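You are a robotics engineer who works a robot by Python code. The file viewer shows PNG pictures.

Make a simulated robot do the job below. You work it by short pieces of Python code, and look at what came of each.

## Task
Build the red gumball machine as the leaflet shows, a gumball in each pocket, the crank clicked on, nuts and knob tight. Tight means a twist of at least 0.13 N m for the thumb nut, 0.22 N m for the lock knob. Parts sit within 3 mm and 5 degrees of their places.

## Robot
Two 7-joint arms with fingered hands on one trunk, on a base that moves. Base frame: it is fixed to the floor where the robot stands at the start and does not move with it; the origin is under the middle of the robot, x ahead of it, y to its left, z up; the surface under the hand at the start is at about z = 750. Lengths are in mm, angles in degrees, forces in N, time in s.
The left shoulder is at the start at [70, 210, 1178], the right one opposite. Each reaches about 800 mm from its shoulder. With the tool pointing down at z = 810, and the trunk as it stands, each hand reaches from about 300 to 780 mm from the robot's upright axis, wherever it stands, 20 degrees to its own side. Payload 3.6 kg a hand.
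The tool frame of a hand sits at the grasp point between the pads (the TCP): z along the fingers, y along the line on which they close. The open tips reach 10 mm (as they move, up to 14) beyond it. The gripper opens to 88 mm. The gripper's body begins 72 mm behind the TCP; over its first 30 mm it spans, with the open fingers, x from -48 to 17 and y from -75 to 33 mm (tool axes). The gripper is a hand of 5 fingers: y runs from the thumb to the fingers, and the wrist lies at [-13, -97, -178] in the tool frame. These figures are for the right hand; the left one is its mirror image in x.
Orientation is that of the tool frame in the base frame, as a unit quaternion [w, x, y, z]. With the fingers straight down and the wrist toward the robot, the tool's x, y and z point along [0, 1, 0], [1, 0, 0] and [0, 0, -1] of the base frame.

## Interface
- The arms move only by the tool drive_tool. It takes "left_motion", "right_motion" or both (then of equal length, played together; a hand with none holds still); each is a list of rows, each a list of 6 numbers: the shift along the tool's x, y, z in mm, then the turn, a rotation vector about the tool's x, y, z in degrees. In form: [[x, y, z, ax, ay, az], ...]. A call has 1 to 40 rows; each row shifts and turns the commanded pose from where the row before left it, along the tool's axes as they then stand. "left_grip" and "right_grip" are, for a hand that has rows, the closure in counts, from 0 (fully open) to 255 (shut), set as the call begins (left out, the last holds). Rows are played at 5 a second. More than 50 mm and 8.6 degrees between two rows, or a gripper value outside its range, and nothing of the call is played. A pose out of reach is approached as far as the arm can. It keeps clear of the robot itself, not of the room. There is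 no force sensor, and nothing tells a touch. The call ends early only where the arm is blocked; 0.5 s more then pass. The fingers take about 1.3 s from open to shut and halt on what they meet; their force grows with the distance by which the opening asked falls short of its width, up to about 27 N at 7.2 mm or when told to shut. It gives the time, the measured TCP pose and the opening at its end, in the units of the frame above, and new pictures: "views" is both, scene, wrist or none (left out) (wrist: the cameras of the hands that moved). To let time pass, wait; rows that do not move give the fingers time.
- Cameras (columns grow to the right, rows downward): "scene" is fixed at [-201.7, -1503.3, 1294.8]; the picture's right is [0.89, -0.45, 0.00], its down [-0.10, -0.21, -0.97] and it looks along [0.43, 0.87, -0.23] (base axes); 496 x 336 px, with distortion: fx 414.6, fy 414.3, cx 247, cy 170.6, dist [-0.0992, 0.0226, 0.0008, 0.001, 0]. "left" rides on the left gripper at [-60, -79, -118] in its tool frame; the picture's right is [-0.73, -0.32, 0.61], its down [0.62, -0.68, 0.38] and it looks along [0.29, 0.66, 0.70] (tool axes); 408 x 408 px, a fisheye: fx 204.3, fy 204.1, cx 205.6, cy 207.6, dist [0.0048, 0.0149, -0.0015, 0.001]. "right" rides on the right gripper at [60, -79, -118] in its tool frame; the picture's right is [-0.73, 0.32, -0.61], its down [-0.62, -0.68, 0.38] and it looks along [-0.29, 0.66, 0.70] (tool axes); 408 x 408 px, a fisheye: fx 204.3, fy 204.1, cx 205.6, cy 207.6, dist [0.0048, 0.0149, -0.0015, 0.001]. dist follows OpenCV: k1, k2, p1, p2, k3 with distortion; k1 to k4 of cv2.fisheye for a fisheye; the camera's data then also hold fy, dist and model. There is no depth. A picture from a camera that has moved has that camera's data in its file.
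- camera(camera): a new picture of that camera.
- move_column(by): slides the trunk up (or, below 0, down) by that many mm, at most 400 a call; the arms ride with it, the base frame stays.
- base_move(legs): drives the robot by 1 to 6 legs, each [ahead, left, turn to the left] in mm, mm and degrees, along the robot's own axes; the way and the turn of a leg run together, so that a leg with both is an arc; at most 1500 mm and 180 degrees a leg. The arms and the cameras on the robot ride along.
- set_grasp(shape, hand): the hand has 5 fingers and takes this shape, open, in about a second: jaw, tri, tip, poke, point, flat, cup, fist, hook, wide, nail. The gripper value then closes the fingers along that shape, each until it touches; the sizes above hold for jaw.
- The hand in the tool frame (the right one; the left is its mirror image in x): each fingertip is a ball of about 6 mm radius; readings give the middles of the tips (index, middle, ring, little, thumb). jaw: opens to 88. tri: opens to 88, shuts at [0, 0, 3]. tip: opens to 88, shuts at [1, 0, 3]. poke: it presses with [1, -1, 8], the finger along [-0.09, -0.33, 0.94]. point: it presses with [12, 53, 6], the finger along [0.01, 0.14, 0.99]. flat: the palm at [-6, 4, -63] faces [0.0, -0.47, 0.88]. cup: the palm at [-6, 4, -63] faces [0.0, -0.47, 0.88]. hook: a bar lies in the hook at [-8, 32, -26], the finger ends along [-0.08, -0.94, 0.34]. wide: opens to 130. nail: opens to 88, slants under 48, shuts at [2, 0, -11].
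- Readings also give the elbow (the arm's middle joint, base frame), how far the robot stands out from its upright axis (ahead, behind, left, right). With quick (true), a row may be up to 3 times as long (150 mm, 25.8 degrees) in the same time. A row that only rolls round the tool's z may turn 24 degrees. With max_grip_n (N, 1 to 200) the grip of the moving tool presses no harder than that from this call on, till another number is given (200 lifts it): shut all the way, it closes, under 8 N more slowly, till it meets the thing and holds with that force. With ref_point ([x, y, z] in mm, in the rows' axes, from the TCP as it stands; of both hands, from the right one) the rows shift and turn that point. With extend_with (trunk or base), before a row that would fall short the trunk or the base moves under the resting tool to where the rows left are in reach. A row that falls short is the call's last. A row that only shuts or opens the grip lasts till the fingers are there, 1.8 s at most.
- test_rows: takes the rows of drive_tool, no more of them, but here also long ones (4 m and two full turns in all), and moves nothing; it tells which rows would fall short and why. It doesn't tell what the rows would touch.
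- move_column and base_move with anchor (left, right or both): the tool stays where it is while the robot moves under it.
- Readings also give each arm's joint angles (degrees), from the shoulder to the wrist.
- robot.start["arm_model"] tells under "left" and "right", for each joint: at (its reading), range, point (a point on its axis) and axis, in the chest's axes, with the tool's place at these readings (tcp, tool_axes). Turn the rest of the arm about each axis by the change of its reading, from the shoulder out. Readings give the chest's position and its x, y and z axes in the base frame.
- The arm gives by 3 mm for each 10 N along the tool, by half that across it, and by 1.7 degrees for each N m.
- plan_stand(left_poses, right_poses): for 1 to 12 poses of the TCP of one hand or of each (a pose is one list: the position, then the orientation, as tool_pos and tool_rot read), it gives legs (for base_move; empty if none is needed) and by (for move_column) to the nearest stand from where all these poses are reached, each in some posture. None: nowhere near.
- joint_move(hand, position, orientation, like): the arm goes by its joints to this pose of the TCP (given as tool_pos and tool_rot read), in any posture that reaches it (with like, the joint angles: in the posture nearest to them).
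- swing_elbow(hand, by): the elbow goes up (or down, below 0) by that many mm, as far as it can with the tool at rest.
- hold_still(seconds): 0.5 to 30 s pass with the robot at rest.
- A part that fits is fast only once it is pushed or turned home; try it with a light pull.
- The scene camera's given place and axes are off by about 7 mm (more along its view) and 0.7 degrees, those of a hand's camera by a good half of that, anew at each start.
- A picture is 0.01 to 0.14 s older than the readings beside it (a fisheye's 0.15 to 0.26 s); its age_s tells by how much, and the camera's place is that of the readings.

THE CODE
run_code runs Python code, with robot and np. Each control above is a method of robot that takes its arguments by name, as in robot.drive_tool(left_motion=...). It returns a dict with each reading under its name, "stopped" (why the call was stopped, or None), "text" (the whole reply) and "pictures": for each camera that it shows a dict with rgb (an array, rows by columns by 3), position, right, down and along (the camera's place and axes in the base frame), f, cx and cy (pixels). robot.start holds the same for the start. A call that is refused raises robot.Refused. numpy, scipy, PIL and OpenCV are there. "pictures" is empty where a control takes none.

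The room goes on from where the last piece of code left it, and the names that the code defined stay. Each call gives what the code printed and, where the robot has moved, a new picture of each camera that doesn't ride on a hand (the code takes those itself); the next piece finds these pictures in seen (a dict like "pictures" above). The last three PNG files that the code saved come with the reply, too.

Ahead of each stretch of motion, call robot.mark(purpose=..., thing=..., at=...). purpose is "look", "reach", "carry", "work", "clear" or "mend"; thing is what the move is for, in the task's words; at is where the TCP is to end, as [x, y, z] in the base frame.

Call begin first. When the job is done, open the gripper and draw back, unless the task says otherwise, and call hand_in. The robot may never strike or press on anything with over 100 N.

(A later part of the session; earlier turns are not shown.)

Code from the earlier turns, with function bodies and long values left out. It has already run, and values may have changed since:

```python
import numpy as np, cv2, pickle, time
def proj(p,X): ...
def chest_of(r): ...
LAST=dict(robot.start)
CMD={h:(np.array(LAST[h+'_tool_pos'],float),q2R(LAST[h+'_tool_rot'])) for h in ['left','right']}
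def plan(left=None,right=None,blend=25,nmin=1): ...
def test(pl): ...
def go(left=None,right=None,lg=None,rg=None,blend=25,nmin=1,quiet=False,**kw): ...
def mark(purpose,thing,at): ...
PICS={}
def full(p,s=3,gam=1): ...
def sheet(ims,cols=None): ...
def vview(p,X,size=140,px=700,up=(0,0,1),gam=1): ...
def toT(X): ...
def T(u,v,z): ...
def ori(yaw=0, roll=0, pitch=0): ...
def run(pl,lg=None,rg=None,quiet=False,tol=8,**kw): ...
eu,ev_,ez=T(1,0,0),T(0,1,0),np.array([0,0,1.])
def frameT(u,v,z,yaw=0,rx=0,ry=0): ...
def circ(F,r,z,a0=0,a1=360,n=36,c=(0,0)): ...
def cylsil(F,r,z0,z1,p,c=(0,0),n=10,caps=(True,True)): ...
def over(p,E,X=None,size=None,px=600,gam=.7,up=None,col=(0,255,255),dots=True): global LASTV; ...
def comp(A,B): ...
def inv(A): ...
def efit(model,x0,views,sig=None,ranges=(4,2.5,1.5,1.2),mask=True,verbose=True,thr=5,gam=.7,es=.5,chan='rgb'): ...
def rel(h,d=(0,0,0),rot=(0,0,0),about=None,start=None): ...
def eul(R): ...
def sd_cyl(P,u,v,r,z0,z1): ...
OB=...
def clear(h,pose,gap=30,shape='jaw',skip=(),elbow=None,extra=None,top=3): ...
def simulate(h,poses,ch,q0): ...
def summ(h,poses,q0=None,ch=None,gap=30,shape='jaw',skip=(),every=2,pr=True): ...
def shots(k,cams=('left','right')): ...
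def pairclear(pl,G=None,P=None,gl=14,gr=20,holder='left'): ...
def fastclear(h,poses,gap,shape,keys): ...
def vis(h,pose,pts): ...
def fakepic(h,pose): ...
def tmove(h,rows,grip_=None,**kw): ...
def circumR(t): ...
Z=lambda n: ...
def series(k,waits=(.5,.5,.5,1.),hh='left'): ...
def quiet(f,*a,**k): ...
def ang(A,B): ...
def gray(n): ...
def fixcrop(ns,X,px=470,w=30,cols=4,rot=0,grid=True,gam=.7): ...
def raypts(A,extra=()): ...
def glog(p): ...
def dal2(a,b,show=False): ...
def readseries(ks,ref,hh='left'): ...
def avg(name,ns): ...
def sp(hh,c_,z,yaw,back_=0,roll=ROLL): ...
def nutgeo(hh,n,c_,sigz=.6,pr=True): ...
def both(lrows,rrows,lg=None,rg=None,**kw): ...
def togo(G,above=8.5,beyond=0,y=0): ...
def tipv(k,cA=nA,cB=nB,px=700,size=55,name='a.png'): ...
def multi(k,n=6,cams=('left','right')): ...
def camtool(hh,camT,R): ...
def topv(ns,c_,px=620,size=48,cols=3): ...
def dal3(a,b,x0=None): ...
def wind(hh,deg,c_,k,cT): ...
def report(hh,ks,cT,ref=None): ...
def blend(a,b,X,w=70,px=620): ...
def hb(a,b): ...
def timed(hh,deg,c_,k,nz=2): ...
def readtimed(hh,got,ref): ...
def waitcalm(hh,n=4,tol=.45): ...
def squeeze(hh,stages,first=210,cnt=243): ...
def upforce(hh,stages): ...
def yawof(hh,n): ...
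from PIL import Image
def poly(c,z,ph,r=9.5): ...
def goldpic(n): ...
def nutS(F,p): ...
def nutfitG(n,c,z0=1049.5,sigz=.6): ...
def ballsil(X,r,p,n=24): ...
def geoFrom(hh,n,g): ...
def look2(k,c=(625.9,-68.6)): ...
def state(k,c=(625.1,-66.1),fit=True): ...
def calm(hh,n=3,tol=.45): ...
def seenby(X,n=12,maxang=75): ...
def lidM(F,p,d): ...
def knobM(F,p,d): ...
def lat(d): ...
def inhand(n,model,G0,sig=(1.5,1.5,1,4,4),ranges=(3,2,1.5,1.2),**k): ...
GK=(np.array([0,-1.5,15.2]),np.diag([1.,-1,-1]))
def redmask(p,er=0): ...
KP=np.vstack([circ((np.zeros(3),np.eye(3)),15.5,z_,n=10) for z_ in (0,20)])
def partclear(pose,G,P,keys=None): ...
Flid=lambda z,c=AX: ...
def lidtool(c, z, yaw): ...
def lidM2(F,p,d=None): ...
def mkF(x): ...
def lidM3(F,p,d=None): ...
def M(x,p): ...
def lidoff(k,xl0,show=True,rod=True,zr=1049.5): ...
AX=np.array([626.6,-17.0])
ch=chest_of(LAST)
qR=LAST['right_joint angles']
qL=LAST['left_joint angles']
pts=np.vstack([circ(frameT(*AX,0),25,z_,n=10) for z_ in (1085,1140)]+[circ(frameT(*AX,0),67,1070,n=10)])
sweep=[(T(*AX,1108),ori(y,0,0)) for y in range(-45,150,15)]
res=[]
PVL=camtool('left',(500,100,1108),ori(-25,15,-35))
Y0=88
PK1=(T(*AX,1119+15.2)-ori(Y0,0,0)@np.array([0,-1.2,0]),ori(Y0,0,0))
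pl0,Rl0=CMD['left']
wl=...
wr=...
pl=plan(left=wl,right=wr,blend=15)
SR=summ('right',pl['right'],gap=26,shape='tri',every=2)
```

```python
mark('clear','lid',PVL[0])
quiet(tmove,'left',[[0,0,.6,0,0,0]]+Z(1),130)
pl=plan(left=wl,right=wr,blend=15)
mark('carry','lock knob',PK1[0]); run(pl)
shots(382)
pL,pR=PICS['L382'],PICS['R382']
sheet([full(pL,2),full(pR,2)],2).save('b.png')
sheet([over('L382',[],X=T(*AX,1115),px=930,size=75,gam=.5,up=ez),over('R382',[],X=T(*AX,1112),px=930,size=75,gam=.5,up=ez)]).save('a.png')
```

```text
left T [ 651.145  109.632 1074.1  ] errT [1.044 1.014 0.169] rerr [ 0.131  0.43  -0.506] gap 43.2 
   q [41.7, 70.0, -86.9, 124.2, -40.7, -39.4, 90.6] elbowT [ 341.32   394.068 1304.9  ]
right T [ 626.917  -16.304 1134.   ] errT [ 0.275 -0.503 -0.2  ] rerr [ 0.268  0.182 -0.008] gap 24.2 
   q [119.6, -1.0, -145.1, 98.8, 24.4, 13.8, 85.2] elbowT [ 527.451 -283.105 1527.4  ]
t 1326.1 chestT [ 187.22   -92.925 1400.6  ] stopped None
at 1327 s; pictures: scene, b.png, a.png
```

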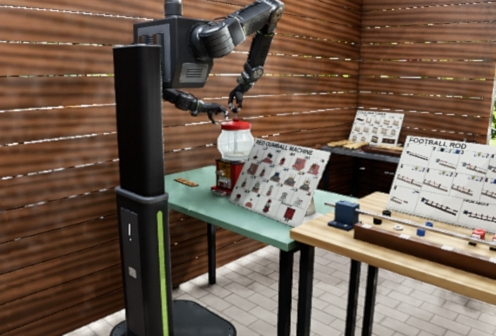

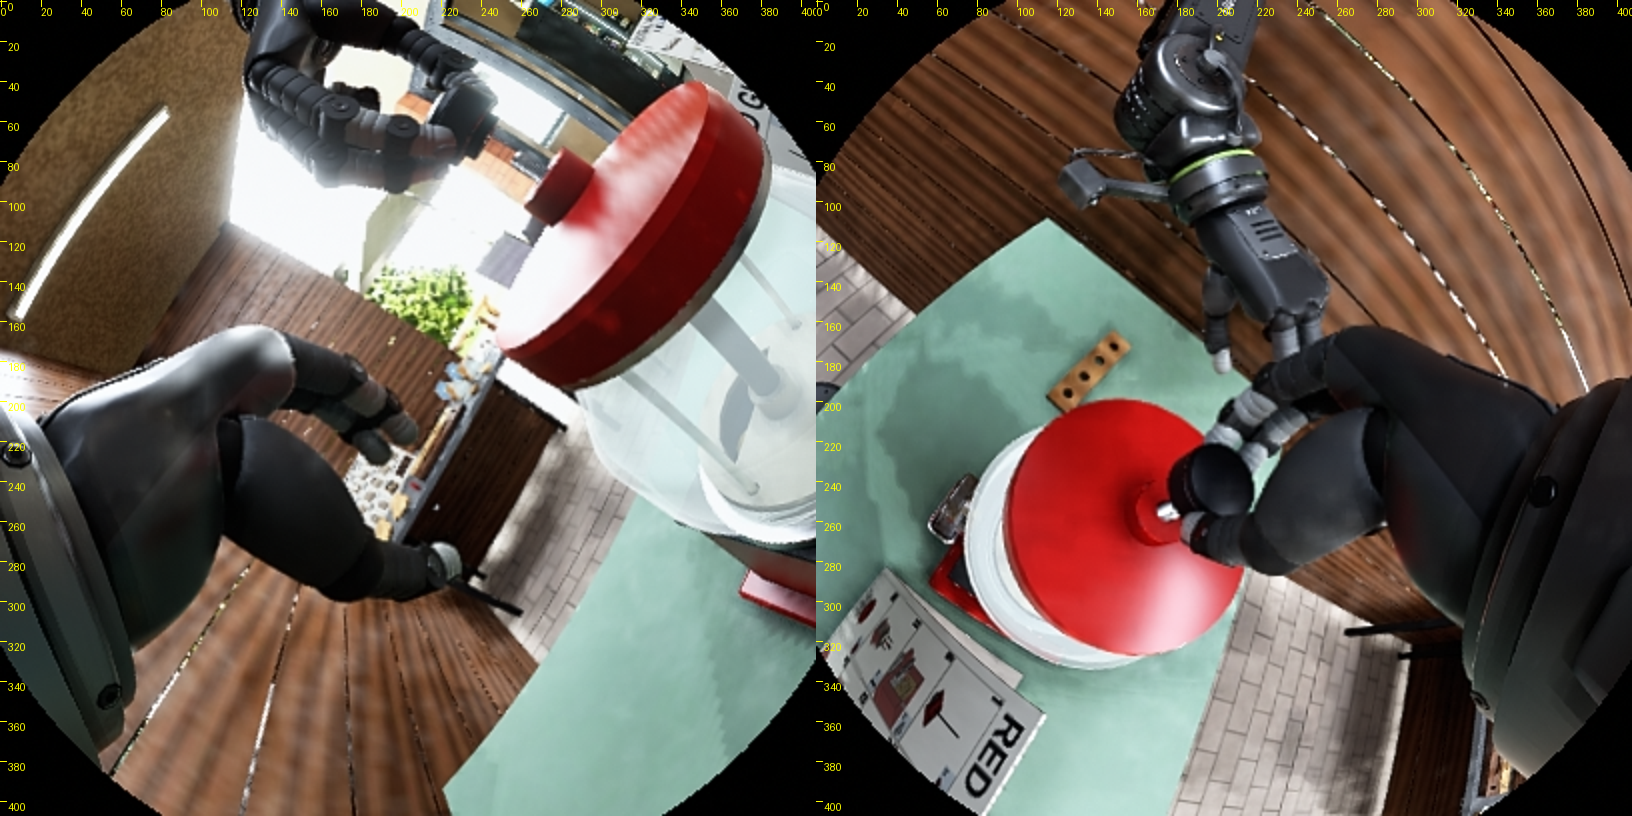

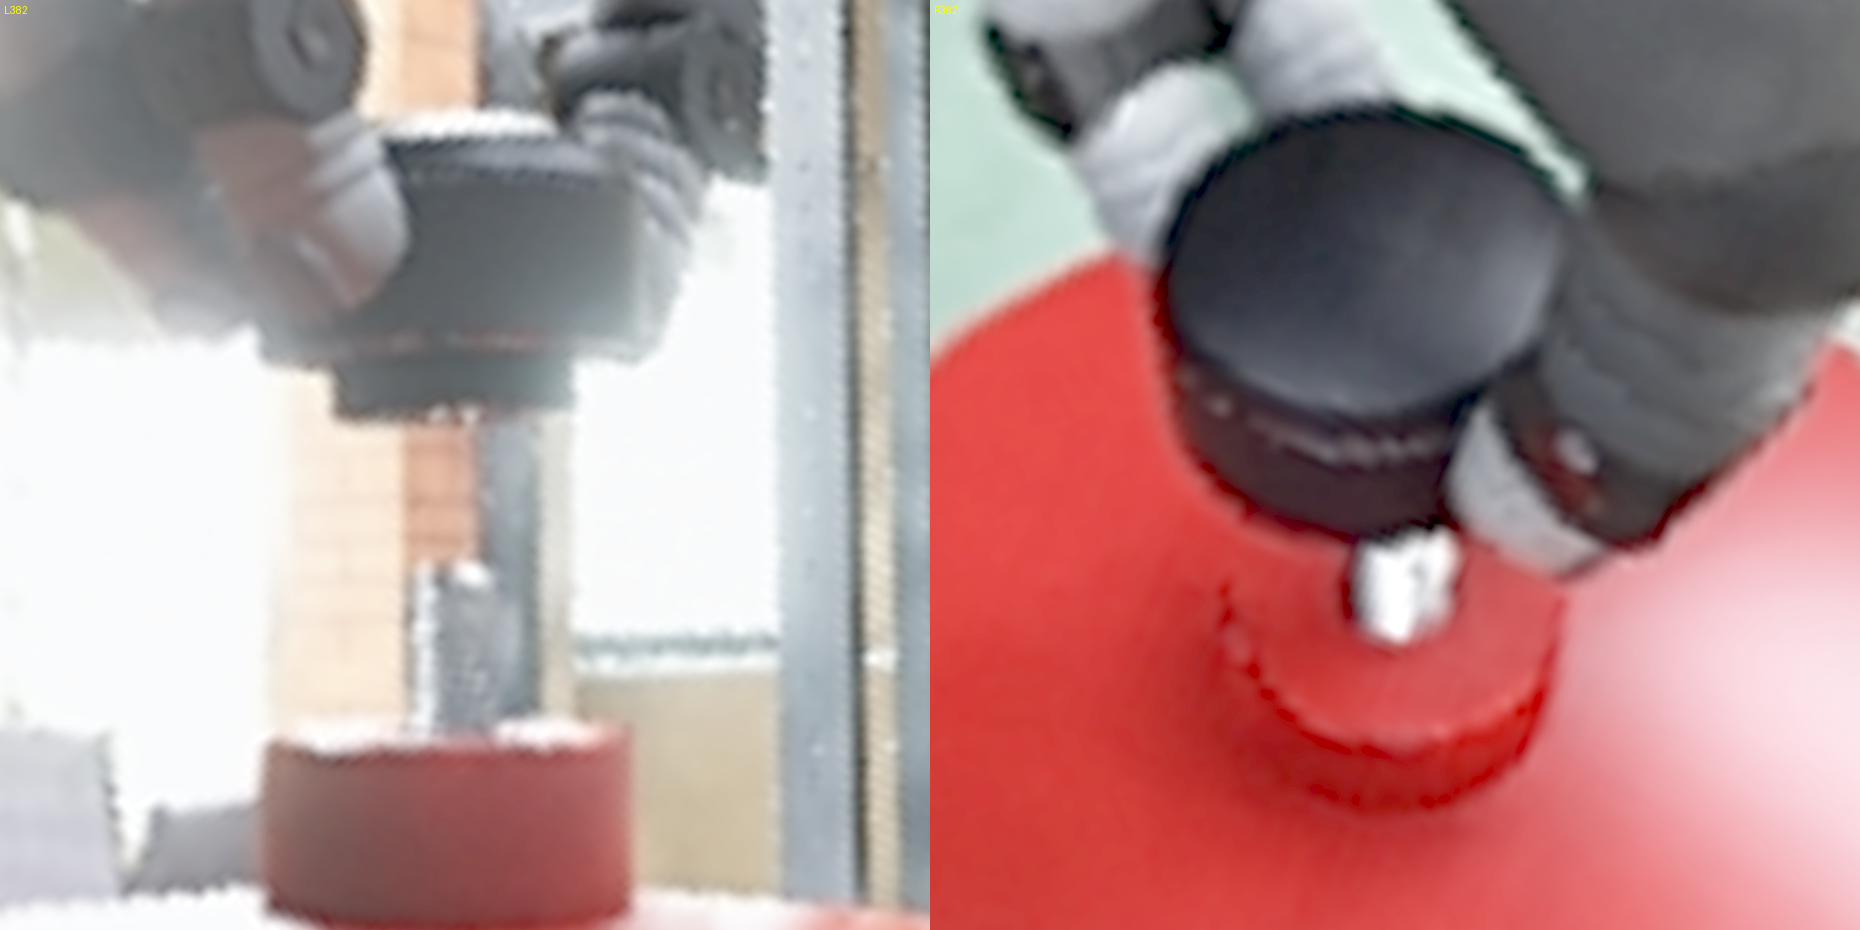

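```python
DK2=[15.4,4.8,19.0,9.7,14.3,21.3]
def knobM2(F,p,d=None):
    R0,h0,h1,rc,rt,ht=DK2 if d is None else d
    q=F[1].T@(p['position']-F[0]); az=np.degrees(np.arctan2(q[1],q[0]))
    if q[2]>50:
        s=1 if p['cam']=='right' else -1
        # own camera: outline on the side away from the thumb, rim of the top
        return [cylsil(F,R0,h0,h1,p,n=6,caps=(False,False))[0 if s>0 else 1],circ(F,R0,h0,az-s*80,az+s*5,12),circ(F,rt,ht,az+s*115,az+s*255,18),circ(F,rt,ht,az-s*60,az+s*40,12)]
    return cylsil(F,rc,.5,h0-.7,p,n=5,caps=(False,False))+[circ(F,rc,0,az-75,az+75,10) if q[2]>0 else circ(F,rc,0,az+105,az+255,10)]+cylsil(F,R0,h0+.5,h0+3,p,n=3,caps=(False,False))+[circ(F,R0,h0,az+50,az+80,4),circ(F,R0,h0,az-80,az-50,4),circ(F,rt,ht,az-25,az+45,8)]
def hubM(x,p):
    F=frameT(x[0],x[1],x[2]); q=F[1].T@(p['position']-F[0]); az=np.degrees(np.arctan2(q[1],q[0]))
    if q[2]>80: return [circ(F,14.65,43.5,az-85,az+85,18),circ(F,14.65,29.6,az-75,az+75,14),circ(F,65.57,21.6,az-85,az+85,30),circ(F,67,0,az-40,az+40,14)]
    return cylsil(F,14.65,31,43,p,n=8,caps=(False,False))+[circ(F,14.65,43.5,az-70,az+70,12),circ(F,14.65,29.6,az-70,az+70,12)]+cylsil(F,67,2,16,p,n=6,caps=(False,False))+[circ(F,65.57,21.6,az-60,az+60,20),circ(F,67,17.1,az-60,az+60,20)]
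for p in (pL,pR): p['mask']=np.zeros((408,408),np.uint8)
hL=efit(hubM,[*AX,1049.5],[pL],sig=(2,2,2),ranges=(3,2,1.5,1.2)); hR=efit(hubM,[*AX,1049.5],[pR],sig=(2,2,2),ranges=(3,2,1.5,1.2))
Fk=comp(pR['toolb'],GK); print(toT(Fk[0]))
def M(x,p):
    o=(hL if p['cam']=='left' else hR)-np.array([*AX,1049.5])
    return knobM2(mkF(np.r_[x[:3]+o,x[3:5]]),p,x[5:])
xk=efit(M,np.r_[toT(Fk[0])-(hR-[*AX,1049.5]),0,0,DK2],[pL,pR],sig=(2,2,2,4,4,.3,.5,.7,.4,.6,.7),ranges=(2.5,2,1.5,1.2),thr=3)
def rodM(x,p): return cylsil(frameT(x[0],x[1],x[2]),3.8,44,56.5,p,n=8,caps=(False,False))
sheet([over(p,M(xk,p)+hubM(h_,p)+rodM(h_,p),X=T(*AX,1113),px=930,size=75,gam=.7,up=ez) for p,h_ in ((pL,hL),(pR,hR))]).save('a.png')
```

```text
x [ 627.365  -15.705 1050.027] 
 sd [0.191 0.186 0.093] 
 {'L382': (90, 0.19)}
x [ 626.142  -17.83  1050.799] 
 sd [0.128 0.153 0.462] 
 {'R382': (68, 0.2)}
[ 627.368  -16.934 1118.765]
x [ 625.19   -16.281 1118.188   -2.818   -0.284   15.337    4.789   18.994    9.662   14.647   19.98 ] 
 sd [0.159 0.197 0.158 0.553 0.709 0.125 0.296 0.7   0.151 0.144 0.258] 
 {'L382': (40, 0.13), 'R382': (48, 0.12)}
at 1327 s; pictures: a.png
```

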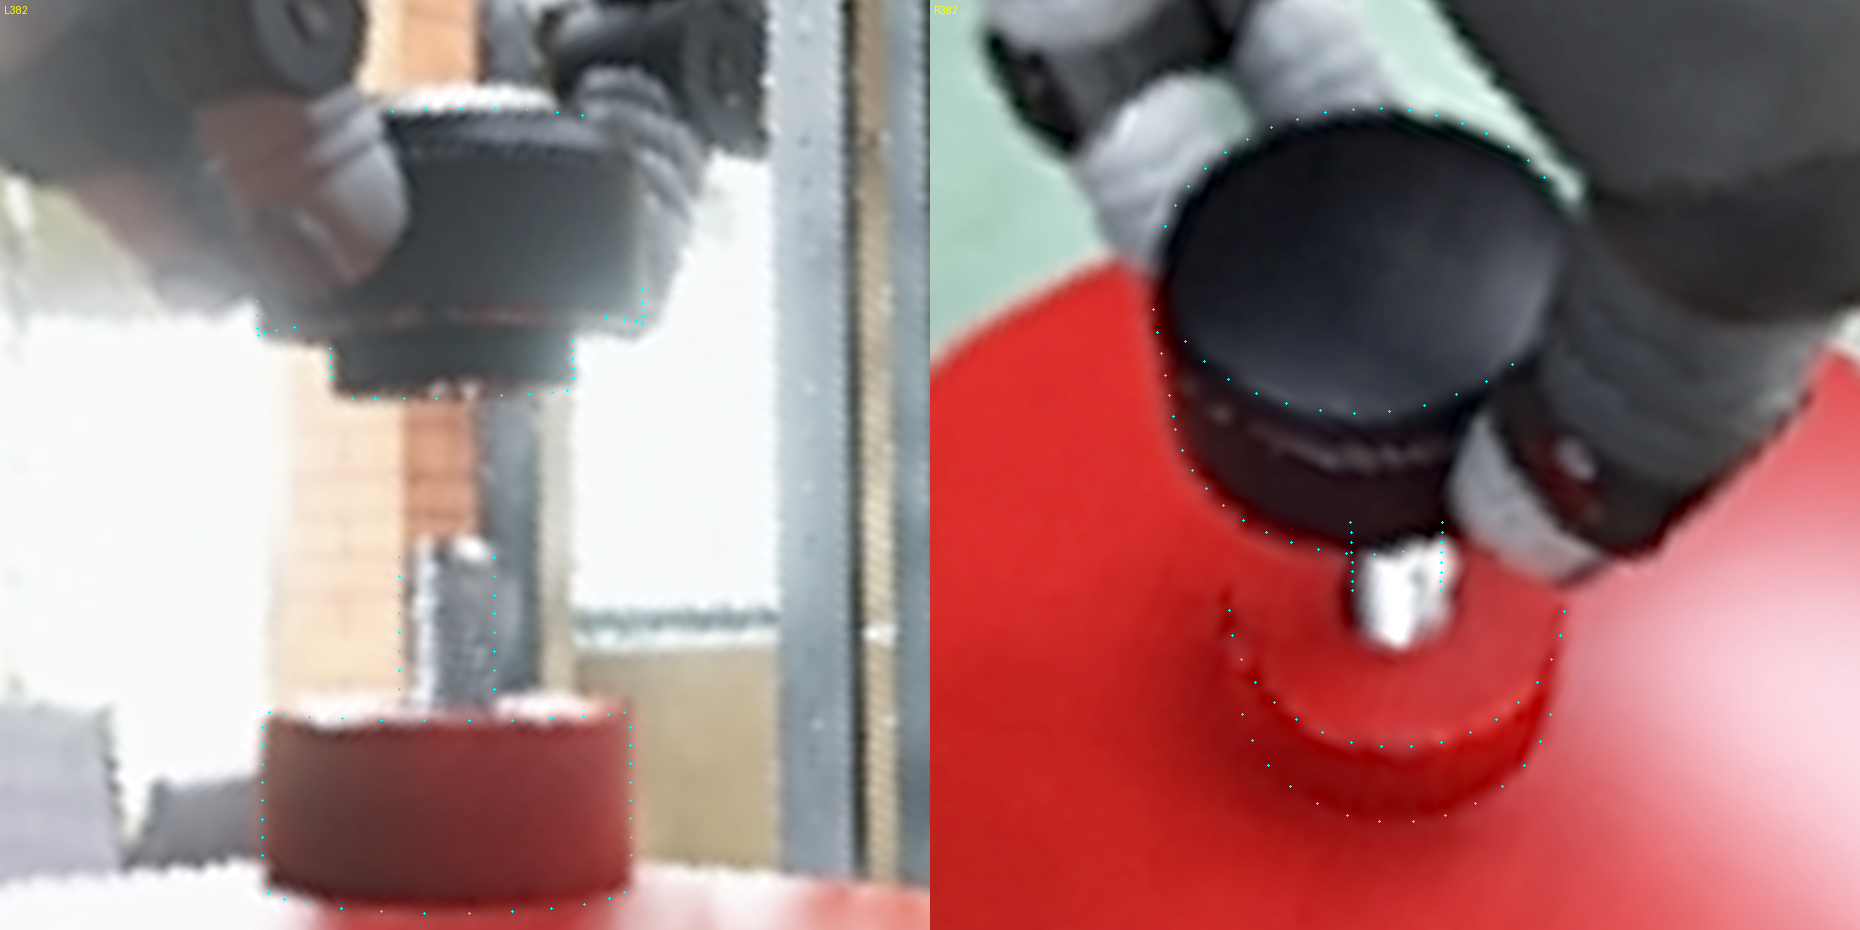

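```python
DK2=list(xk[5:]); DK2[3]=9.66
def knoboff(k,x0,show=True,left_only=False):
    global hL,hR
    pL,pR=PICS['L%d'%k],PICS['R%d'%k]
    for p in (pL,pR): p['mask']=np.zeros((408,408),np.uint8)
    hL=efit(hubM,hL,[pL],sig=(1,1,1),ranges=(2,1.5,1.2),verbose=False); hR=efit(lambda x,p:hubM(x,p)[1:],hR,[pR],sig=(1.5,1.5,1),ranges=(3,2,1.5,1.2),verbose=False)
    def M(x,p):
        o=(hL if p['cam']=='left' else hR)-np.array([*AX,1049.5]); return knobM2(mkF(np.r_[x[:3]+o,x[3:5]]),p)
    x=efit(M,x0,[pL,pR],sig=(1.5,1.5,1.5,2,2),ranges=(2,1.5,1.2),thr=3,verbose=False)
    print('lid L',hL.round(1),'R',hR.round(1),'knob-lid',(x[:2]-AX).round(2),'base above hub %.2f'%(x[2]-1093),'tilt',x[3:].round(1))
    if show: sheet([over(p,M(x,p)+hubM(h_,p)+rodM(h_+[0,-.6,0],p),X=T(*AX,1108),px=930,size=65,gam=.7,up=ez) for p,h_ in ((pL,hL),(pR,hR))]).save('a.png')
    return x
mark('carry','lock knob',T(*AX,1112))
go(right=[rel('right',(1.4,-1.4,-5))+(3.5,),rel('right',(1.4,-1.4,-9))+(3,)],blend=1,quiet=True)
shots(383)
xk=knoboff(383,xk[:5]+[1.4,-1.4,-9,0,0])
```

```text
lid L [ 627.5  -15.9 1050.1] R [ 625.3  -17.7 1051.1] knob-lid [ 0.28 -0.8 ] base above hub 16.18 tilt [-2.6  0.1]
at 1328 s; pictures: scene, a.png
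```

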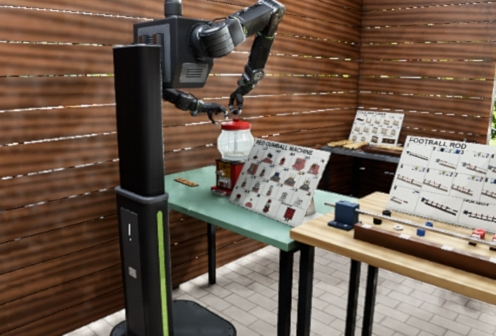

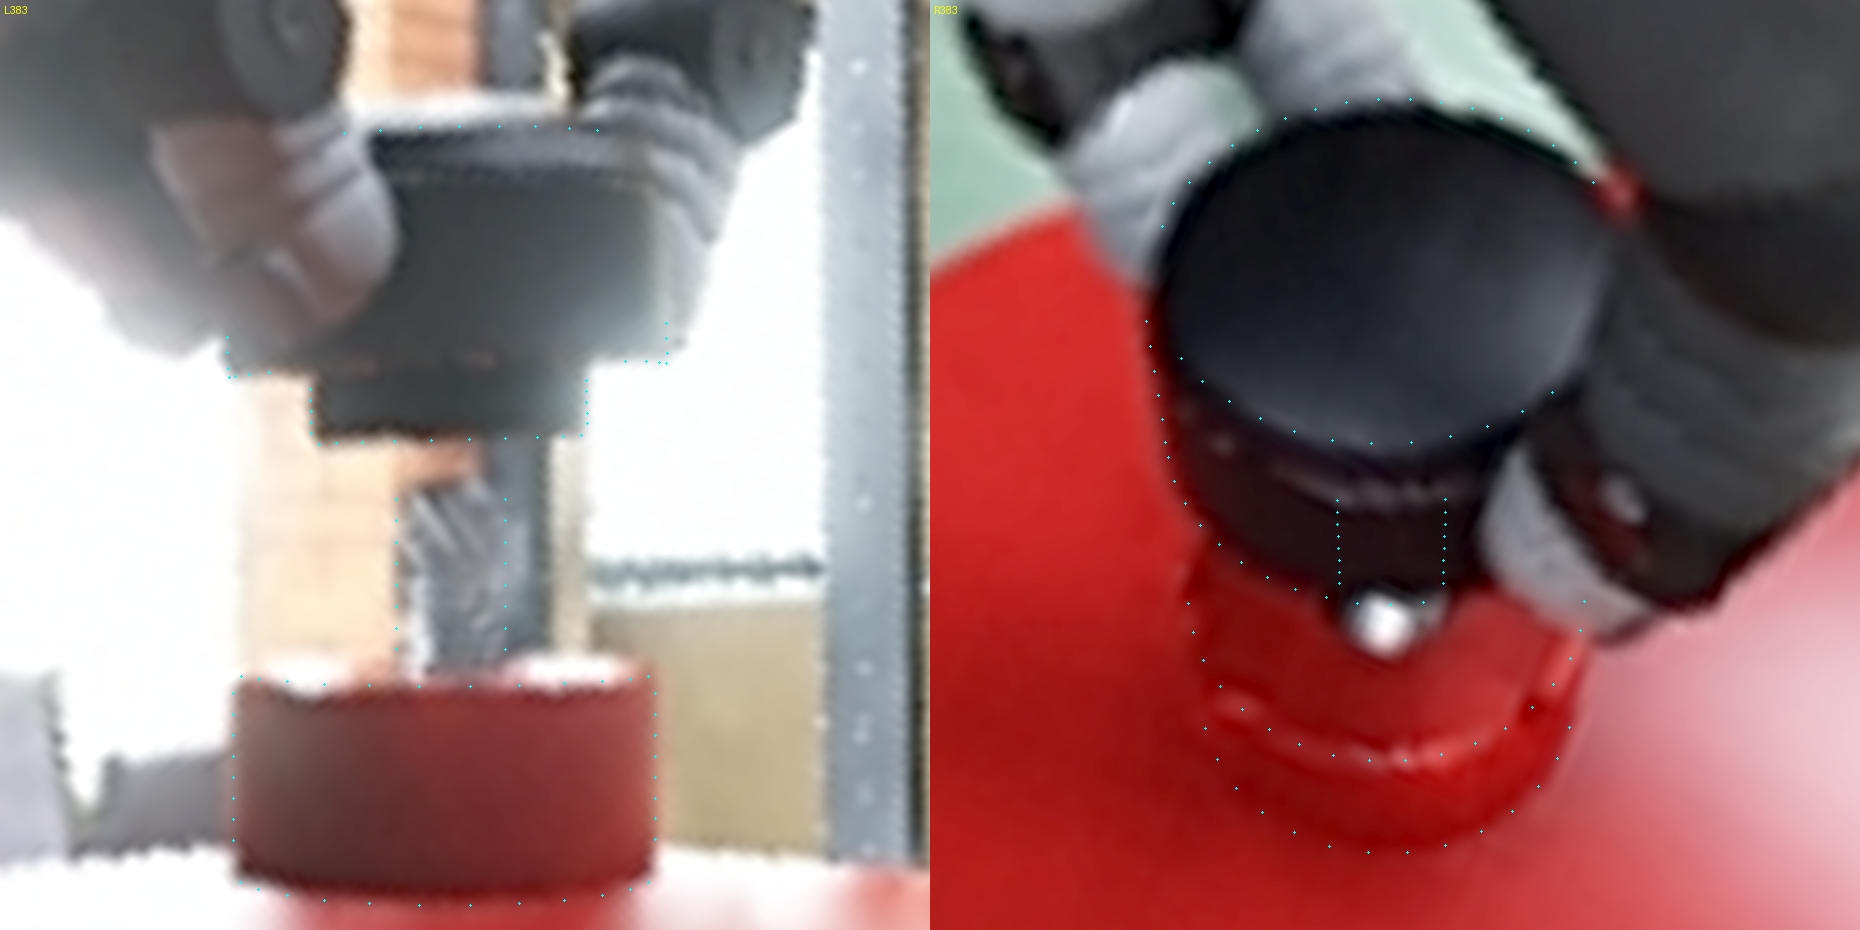

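```python
go(right=[rel('right',(-.2,.1,-7))+(2,)],quiet=True)
shots(384)
xk=knoboff(384,xk+[-.2,.1,-6.5,0,0]); print(toT(PICS['R384']['toolb'][0]),toT(PICS['R383']['toolb'][0]),np.array(LAST['right_fingertips'])[[0,1,4]].tolist(),LAST['right_finger_gap'])
```

```text
lid L [ 627.4  -15.8 1050.1] R [ 625.5  -18.6 1052.1] knob-lid [ 0.21 -1.01] base above hub 9.13 tilt [-1.7  0.5]
[ 628.895  -17.815 1118.374] [ 628.543  -16.768 1124.801] [[7.4, 17.9, 2.6], [-7.2, 16.9, 3.3], [0.4, -18.2, 1.3]] 24.1
at 1330 s; pictures: scene, a.png
```

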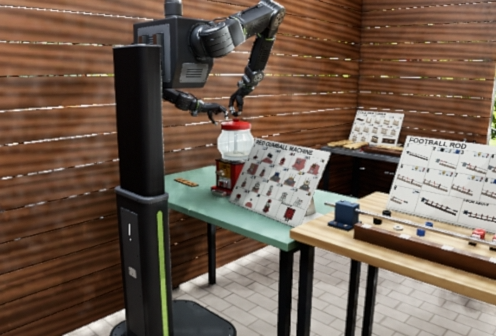

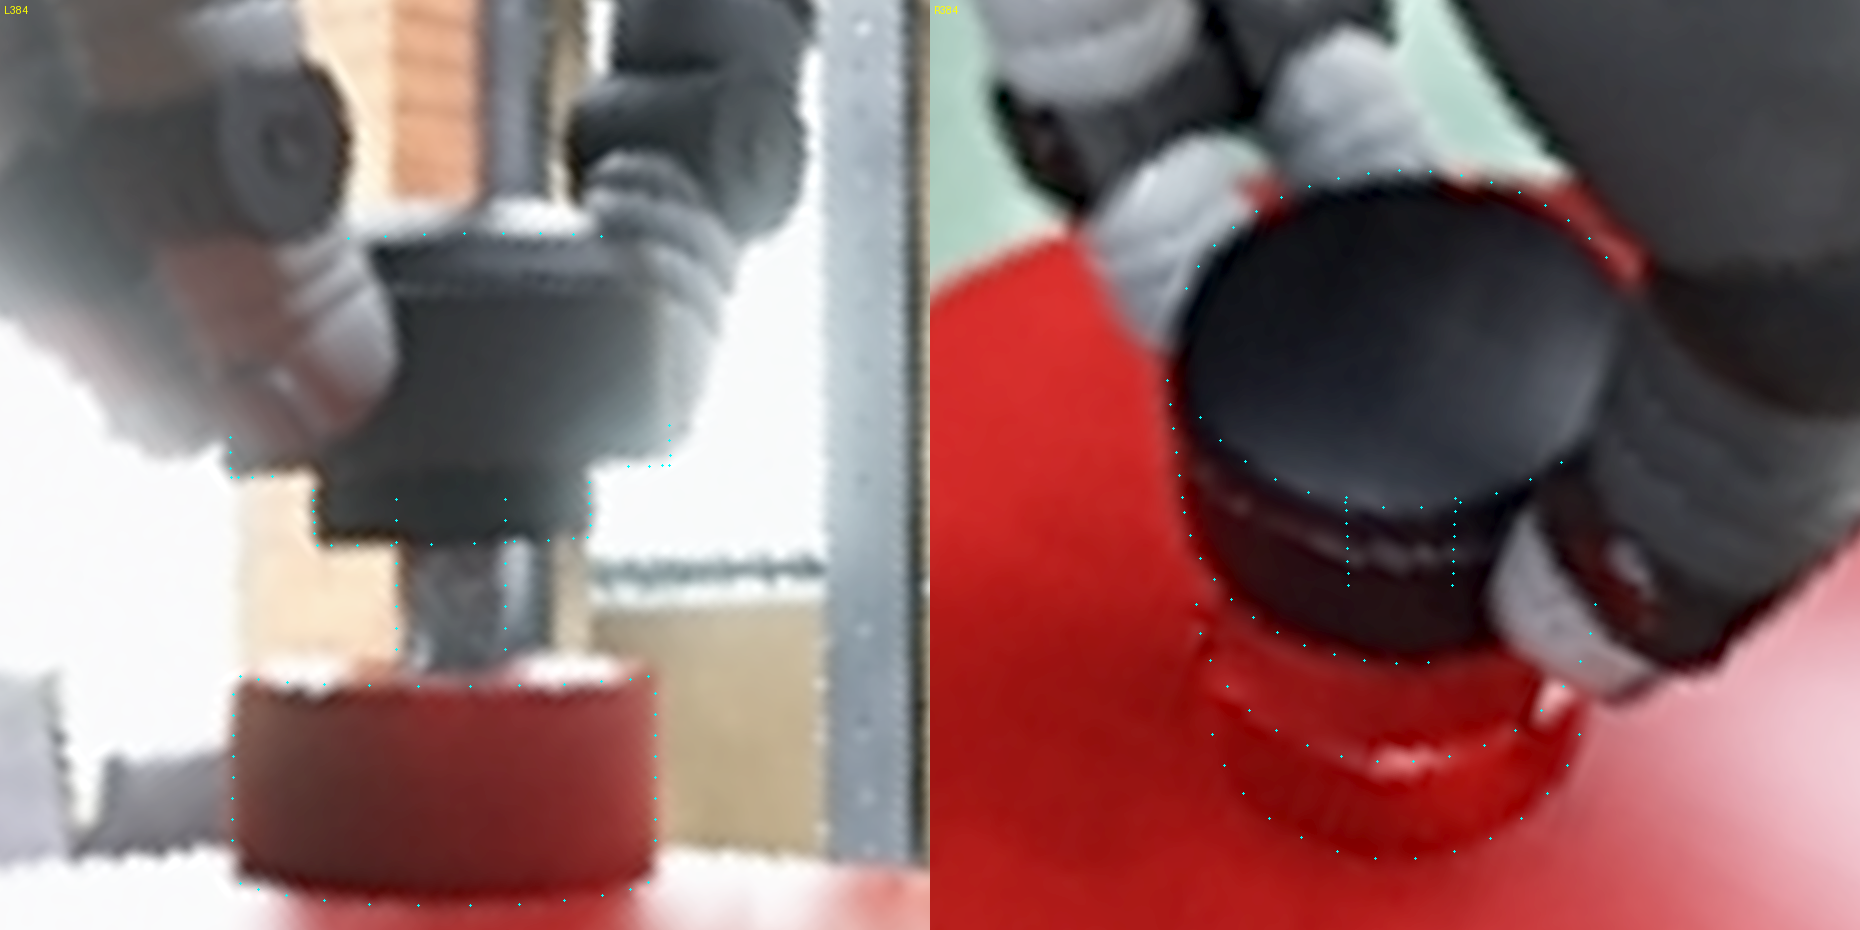

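```python
go(right=[rel('right',(0,.1,-5))+(1.7,)],quiet=True)
shots(385)
xk=knoboff(385,xk+[0,0,-3.8,0,0]); print(toT(PICS['R385']['toolb'][0]),np.array(LAST['right_fingertips'])[[0,1,4]].tolist(),LAST['right_finger_gap'])
```

```text
lid L [ 627.4  -15.8 1050.2] R [ 625.4  -18.3 1052.1] knob-lid [-0.29 -0.48] base above hub 5.25 tilt [0.5 0.4]
[ 628.603  -17.287 1114.2  ] [[7.4, 17.9, 2.6], [-7.2, 16.9, 3.3], [0.9, -18.3, 1.6]] 24.2
at 1332 s; pictures: scene, a.png
```

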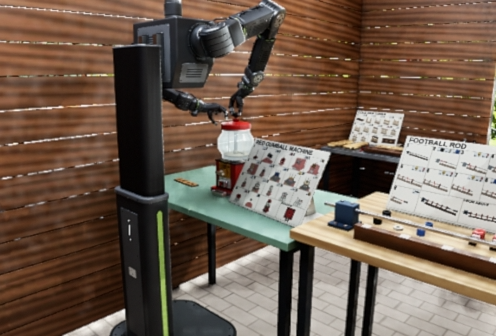

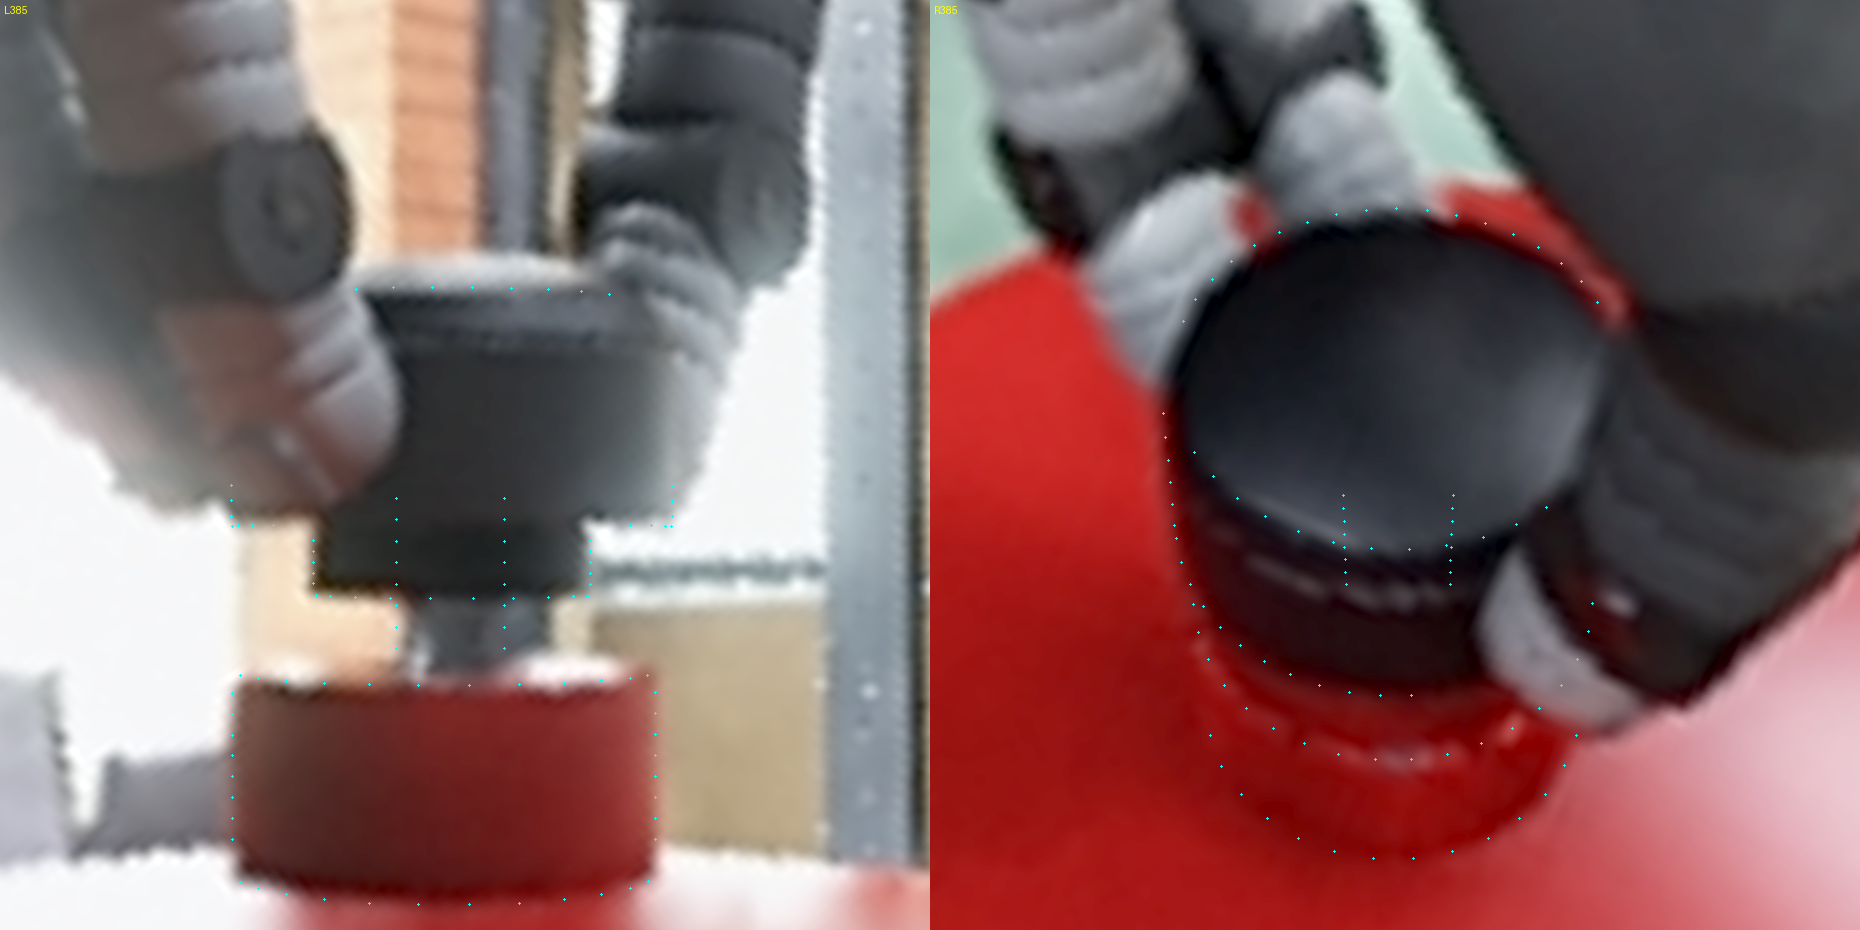

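```python
hh='right'
pR=PICS['R385']; Fk=mkF(np.r_[xk[:3]+hR-np.array([*AX,1049.5]),xk[3:]]); print(comp(inv(pR['toolb']),Fk)[0], circumR(np.array(pR['tips'])[[0,1,4]]), eul(CMD[hh][1]))
CK=(0.3,-1.0,3.)
rows=[[0,0,.04,0,0,d] for d in (6,10,13,13,13,13,13,13,12,9,5)]
print(robot.test_rows(right_motion=rows,ref_point=list(CK))['text'][:200] if True else '')
mark('work','lock knob',T(*AX,1108))
tmove(hh,rows,ref_point=list(CK))
shots(386)
def kh(k,show=True,size=65):
    # knob height and place from the left view alone
    global hL
    p=PICS['L%d'%k]; p['mask']=np.zeros((408,408),np.uint8)
    hL=efit(lambda x,p:hubM(x,p)[4:],hL,[p],sig=(1,1,1),ranges=(2,1.5,1.2),verbose=False)
    if show: sheet([over(p,hubM(hL,p),X=T(*AX,1103),px=900,size=size,gam=.7,up=ez),over('R%d'%k,[],X=T(*AX,1105),px=900,size=75,gam=.6,up=ez)]).save('a.png')
    print('lid',hL.round(2))
kh(386)
```

```text
[ 3.357 -1.717 13.341] (array([1.3, 0.3]), 18.6) [88.  0.  0.]
every row is in reach
right fingertips at the last pose, as now bent (base frame): [[619.0, 195.0, 1111.0], [615.0, 181.0, 1111.0], [591.0, 172.0, 1169.0], [588.0, 162.0, 1173.0], [581.0, 196.0, 1112.
right eul [-32.1  -0.1   0.1] err tool [-2.3 -0.4 -1.5] rot [ 0.07 -0.09  0.09] gap 23.1 t 1334.6 [ 105.  -11. -123.   96.   76.  -81.  142.] 
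   tips [[7.3, 15.9, 3.0], [-7.9, 14.7, 1.2], [-0.8, -19.6, 2.1]]
lid [ 628.2   -15.89 1050.42]
at 1335 s; pictures: scene, a.png
```

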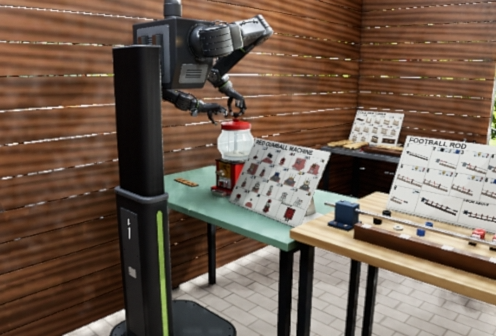

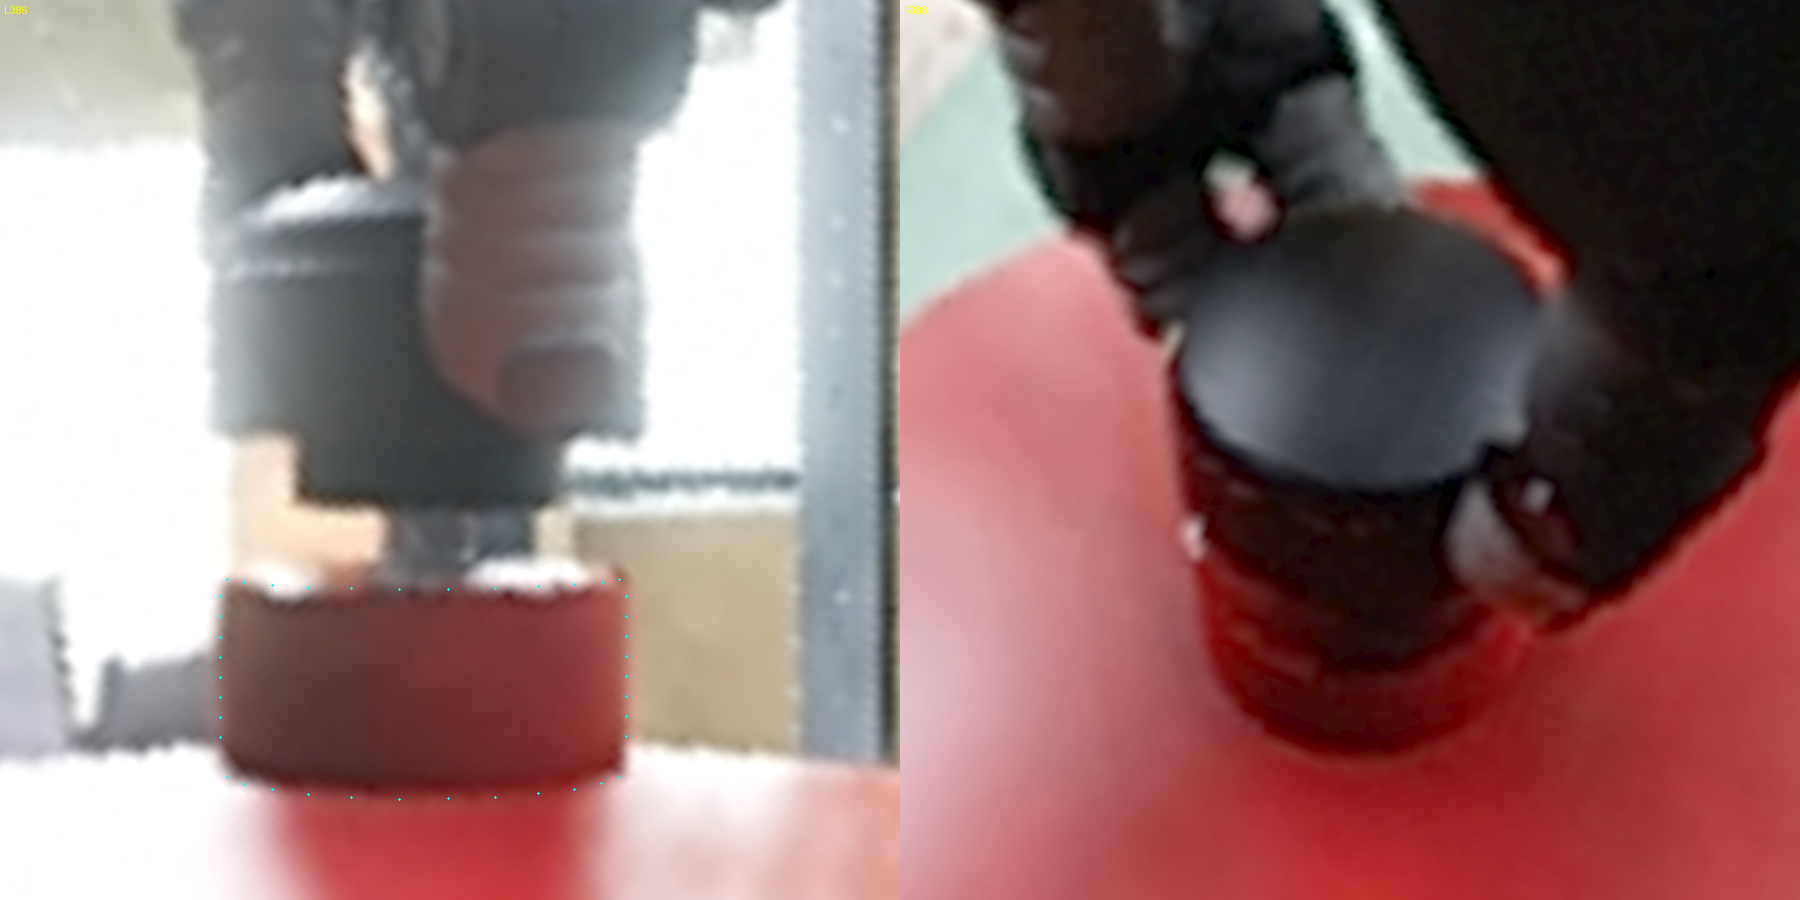

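```python
pref=PICS['L385']
def kgap(k,pr=True):
    p=dict(pref); p['rgb']=PICS['L%s'%k]['rgb']
    px=650; a=vview(p,T(*AX,1103),65,px,ez,1).astype(float)   # 10 px per mm
    g=a.mean(2); red=a[...,0]-a[...,1]
    def edge(img,x0,x1,y0,y1,sg):
        pr_=img[y0:y1,x0:x1].mean(1); d=np.gradient(pr_)*sg; i=d.argmax(); w=np.clip(d-.5*d[i],0,None); w[:max(i-8,0)]=0; w[i+9:]=0
        return y0+(w*np.arange(len(d))).sum()/w.sum()/1.
    hubtop=edge(a[...,1],175,235,405,450,-1)*.5+edge(a[...,1],380,440,405,450,-1)*.5
    bl=edge(g,175,205,290,385,1); br=edge(g,425,455,290,385,1)
    if pr: print(k,'hub top %.1f body bottom L %.1f R %.1f -> body above hub %.2f %.2f'%(hubtop,bl,br,(hubtop-bl)/10,(hubtop-br)/10))
    return Image.fromarray((255*(a/255)**.7).astype(np.uint8))
sheet([kgap(k) for k in (385,386)]).save('a.png')
```

```text
385 hub top 426.3 body bottom L 316.0 R 316.8 -> body above hub 11.03 10.95
386 hub top 427.0 body bottom L 317.9 R 320.6 -> body above hub 10.91 10.64
at 1335 s; pictures: a.png
```

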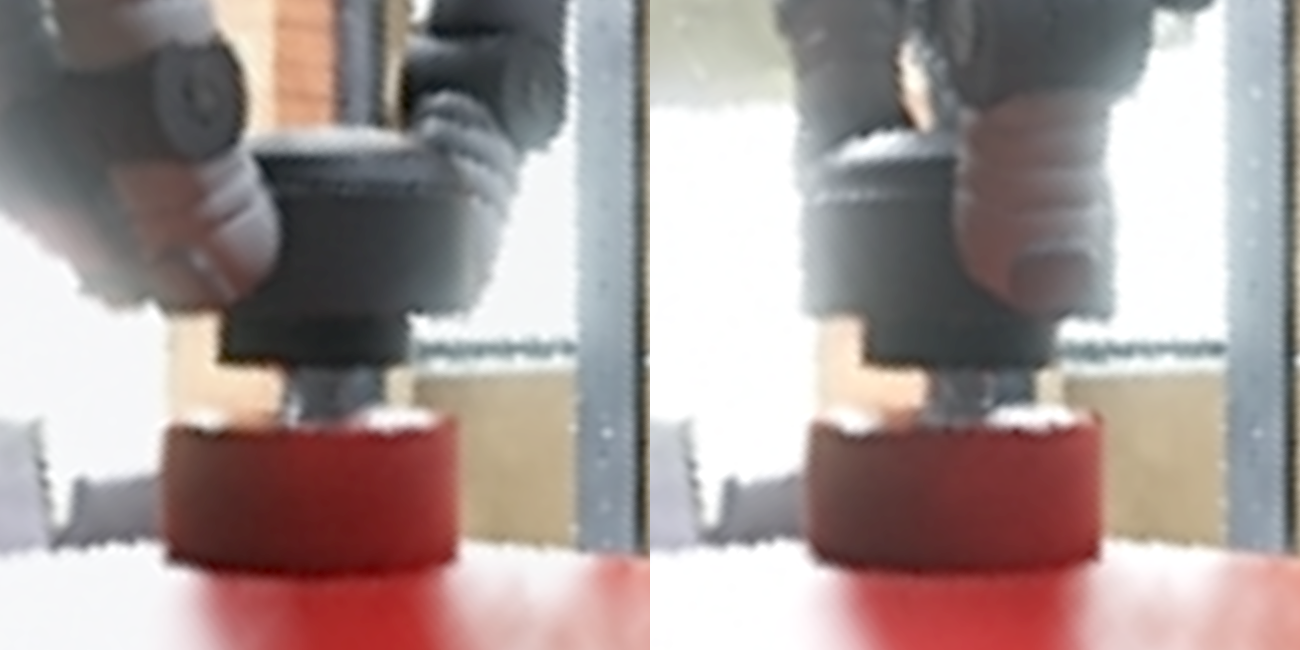

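```python
def kback(deg,dz=0,dx=0,dy=0,opn=126):
    n=int(np.ceil(deg/22.)); rows=Z(2)+[[0,0,dz/n,0,0,-deg/n]]*n
    if dx or dy: rows+=[[dx,dy,0,0,0,0]]
    tmove(hh,rows,opn,ref_point=list(CK))
print(robot.test_rows(right_motion=[[0,0,0,0,0,-170/8]]*8)['text'][:100])
kback(170,dz=-2.3)
shots(387)
def kin(k):
    # knob in the right tool frame from its own camera
    p=PICS['R%d'%k]; p['mask']=np.zeros((408,408),np.uint8); zb=1093.+ZK
    x=efit(lambda x,p:knobM2(frameT(*x),p),[AX[0],AX[1]-.7,zb],[p],sig=(2,2,.7),ranges=(3,2,1.5,1.2),thr=3,verbose=False)
    print('knob',x.round(1),'in tool',comp(inv(p['toolb']),frameT(*x))[0].round(1)); return over(p,knobM2(frameT(*x),p),X=T(*AX,1108),px=650,size=70,gam=.6,up=ez)
ZK=5.5
sheet([kgap(387),kin(387)]).save('a.png')
```

```text
every row is in reach
right fingertips at the last pose, as now bent (base frame): [[582.0, 191.0, 1
right eul [137.8   0.   -0.4] err tool [ 0.5 -1.7 -0.3] rot [-0.41 -0.    0.18] gap 44.7 t 1339.2 [  84.    8. -101.   72.  126.  -69.  -85.] 
   tips [[7.5, 28.4, 3.0], [-6.7, 28.6, 2.9], [0.1, -29.2, 2.9]]
387 hub top 426.5 body bottom L 317.9 R 318.8 -> body above hub 10.86 10.78
knob [ 627.7  -17.8 1098.7] in tool [ 0.7 -0.3 16.9]
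at 1340 s; pictures: scene, a.png
```

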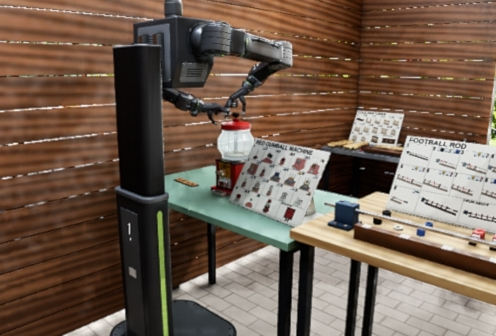

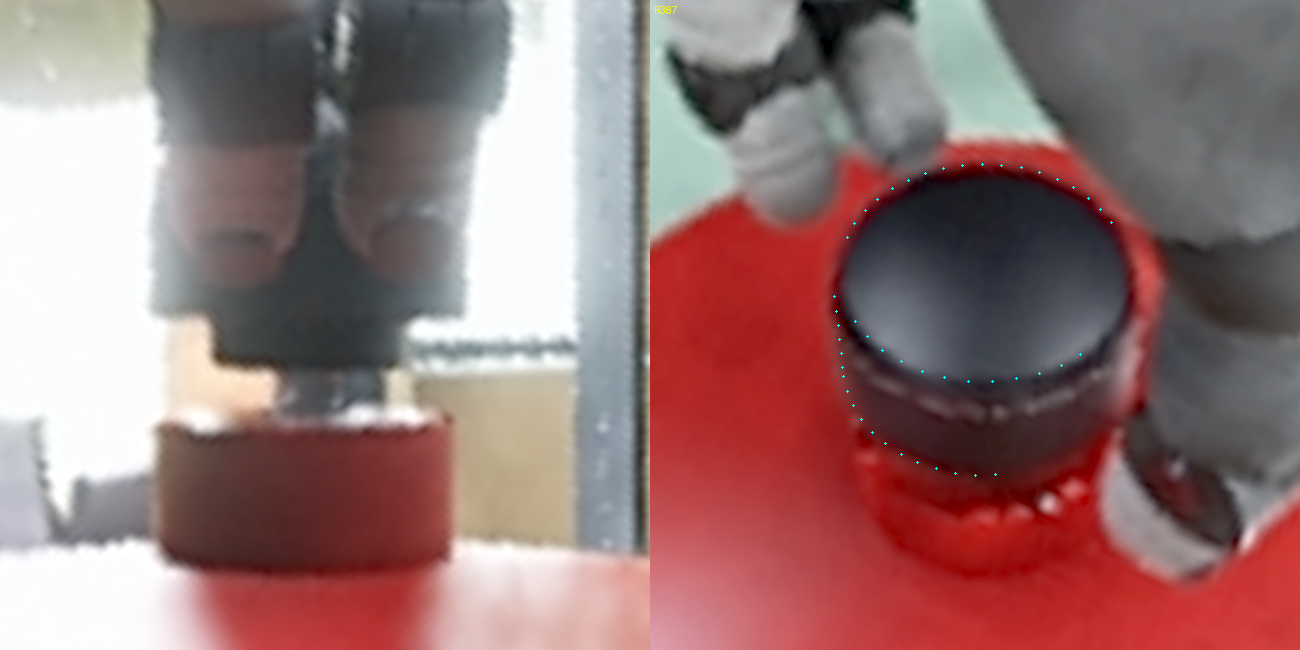

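```python
def kfwd(deg,pre_dz=0,fn=11,press=.4,step=13.5):
    prof=np.array([.5,.85]+[1]*max(int(np.ceil(deg/step))-3,0)+[.85,.5]); d=deg*prof/prof.sum()
    rows=[[0,0,pre_dz,0,0,0]]+Z(2)+[[0,0,press,0,0,0]]+[[0,0,x*1.25/360,0,0,x] for x in d]
    tmove(hh,rows,206,ref_point=list(CK),max_grip_n=fn); print('   R',circumR(np.array(LAST[hh+'_fingertips'])[[0,1,4]]))
kfwd(160,pre_dz=1.6)
shots(388); a1=kgap(388); kh(388,show=False)
sheet([a1,over('R388',[],X=T(*AX,1108),px=650,size=70,gam=.5,up=ez)]).save('a.png')
```

```text
right eul [-21.9   0.2  -0.2] err tool [-0.6 -0.7 -1.5] rot [-0.16  0.17 -0.07] gap 24.3 t 1343.8 [ 102.   -7. -120.  100.   67.  -81.  135.] 
   tips [[6.9, 16.3, 2.6], [-7.5, 16.5, 1.9], [-2.5, -20.1, 2.2]]
   R (array([-0.5, -1.2]), 19.0)
388 hub top 429.4 body bottom L 329.0 R 325.1 -> body above hub 10.04 10.43
lid [ 627.25  -16.58 1049.89]
at 1344 s; pictures: scene, a.png
```

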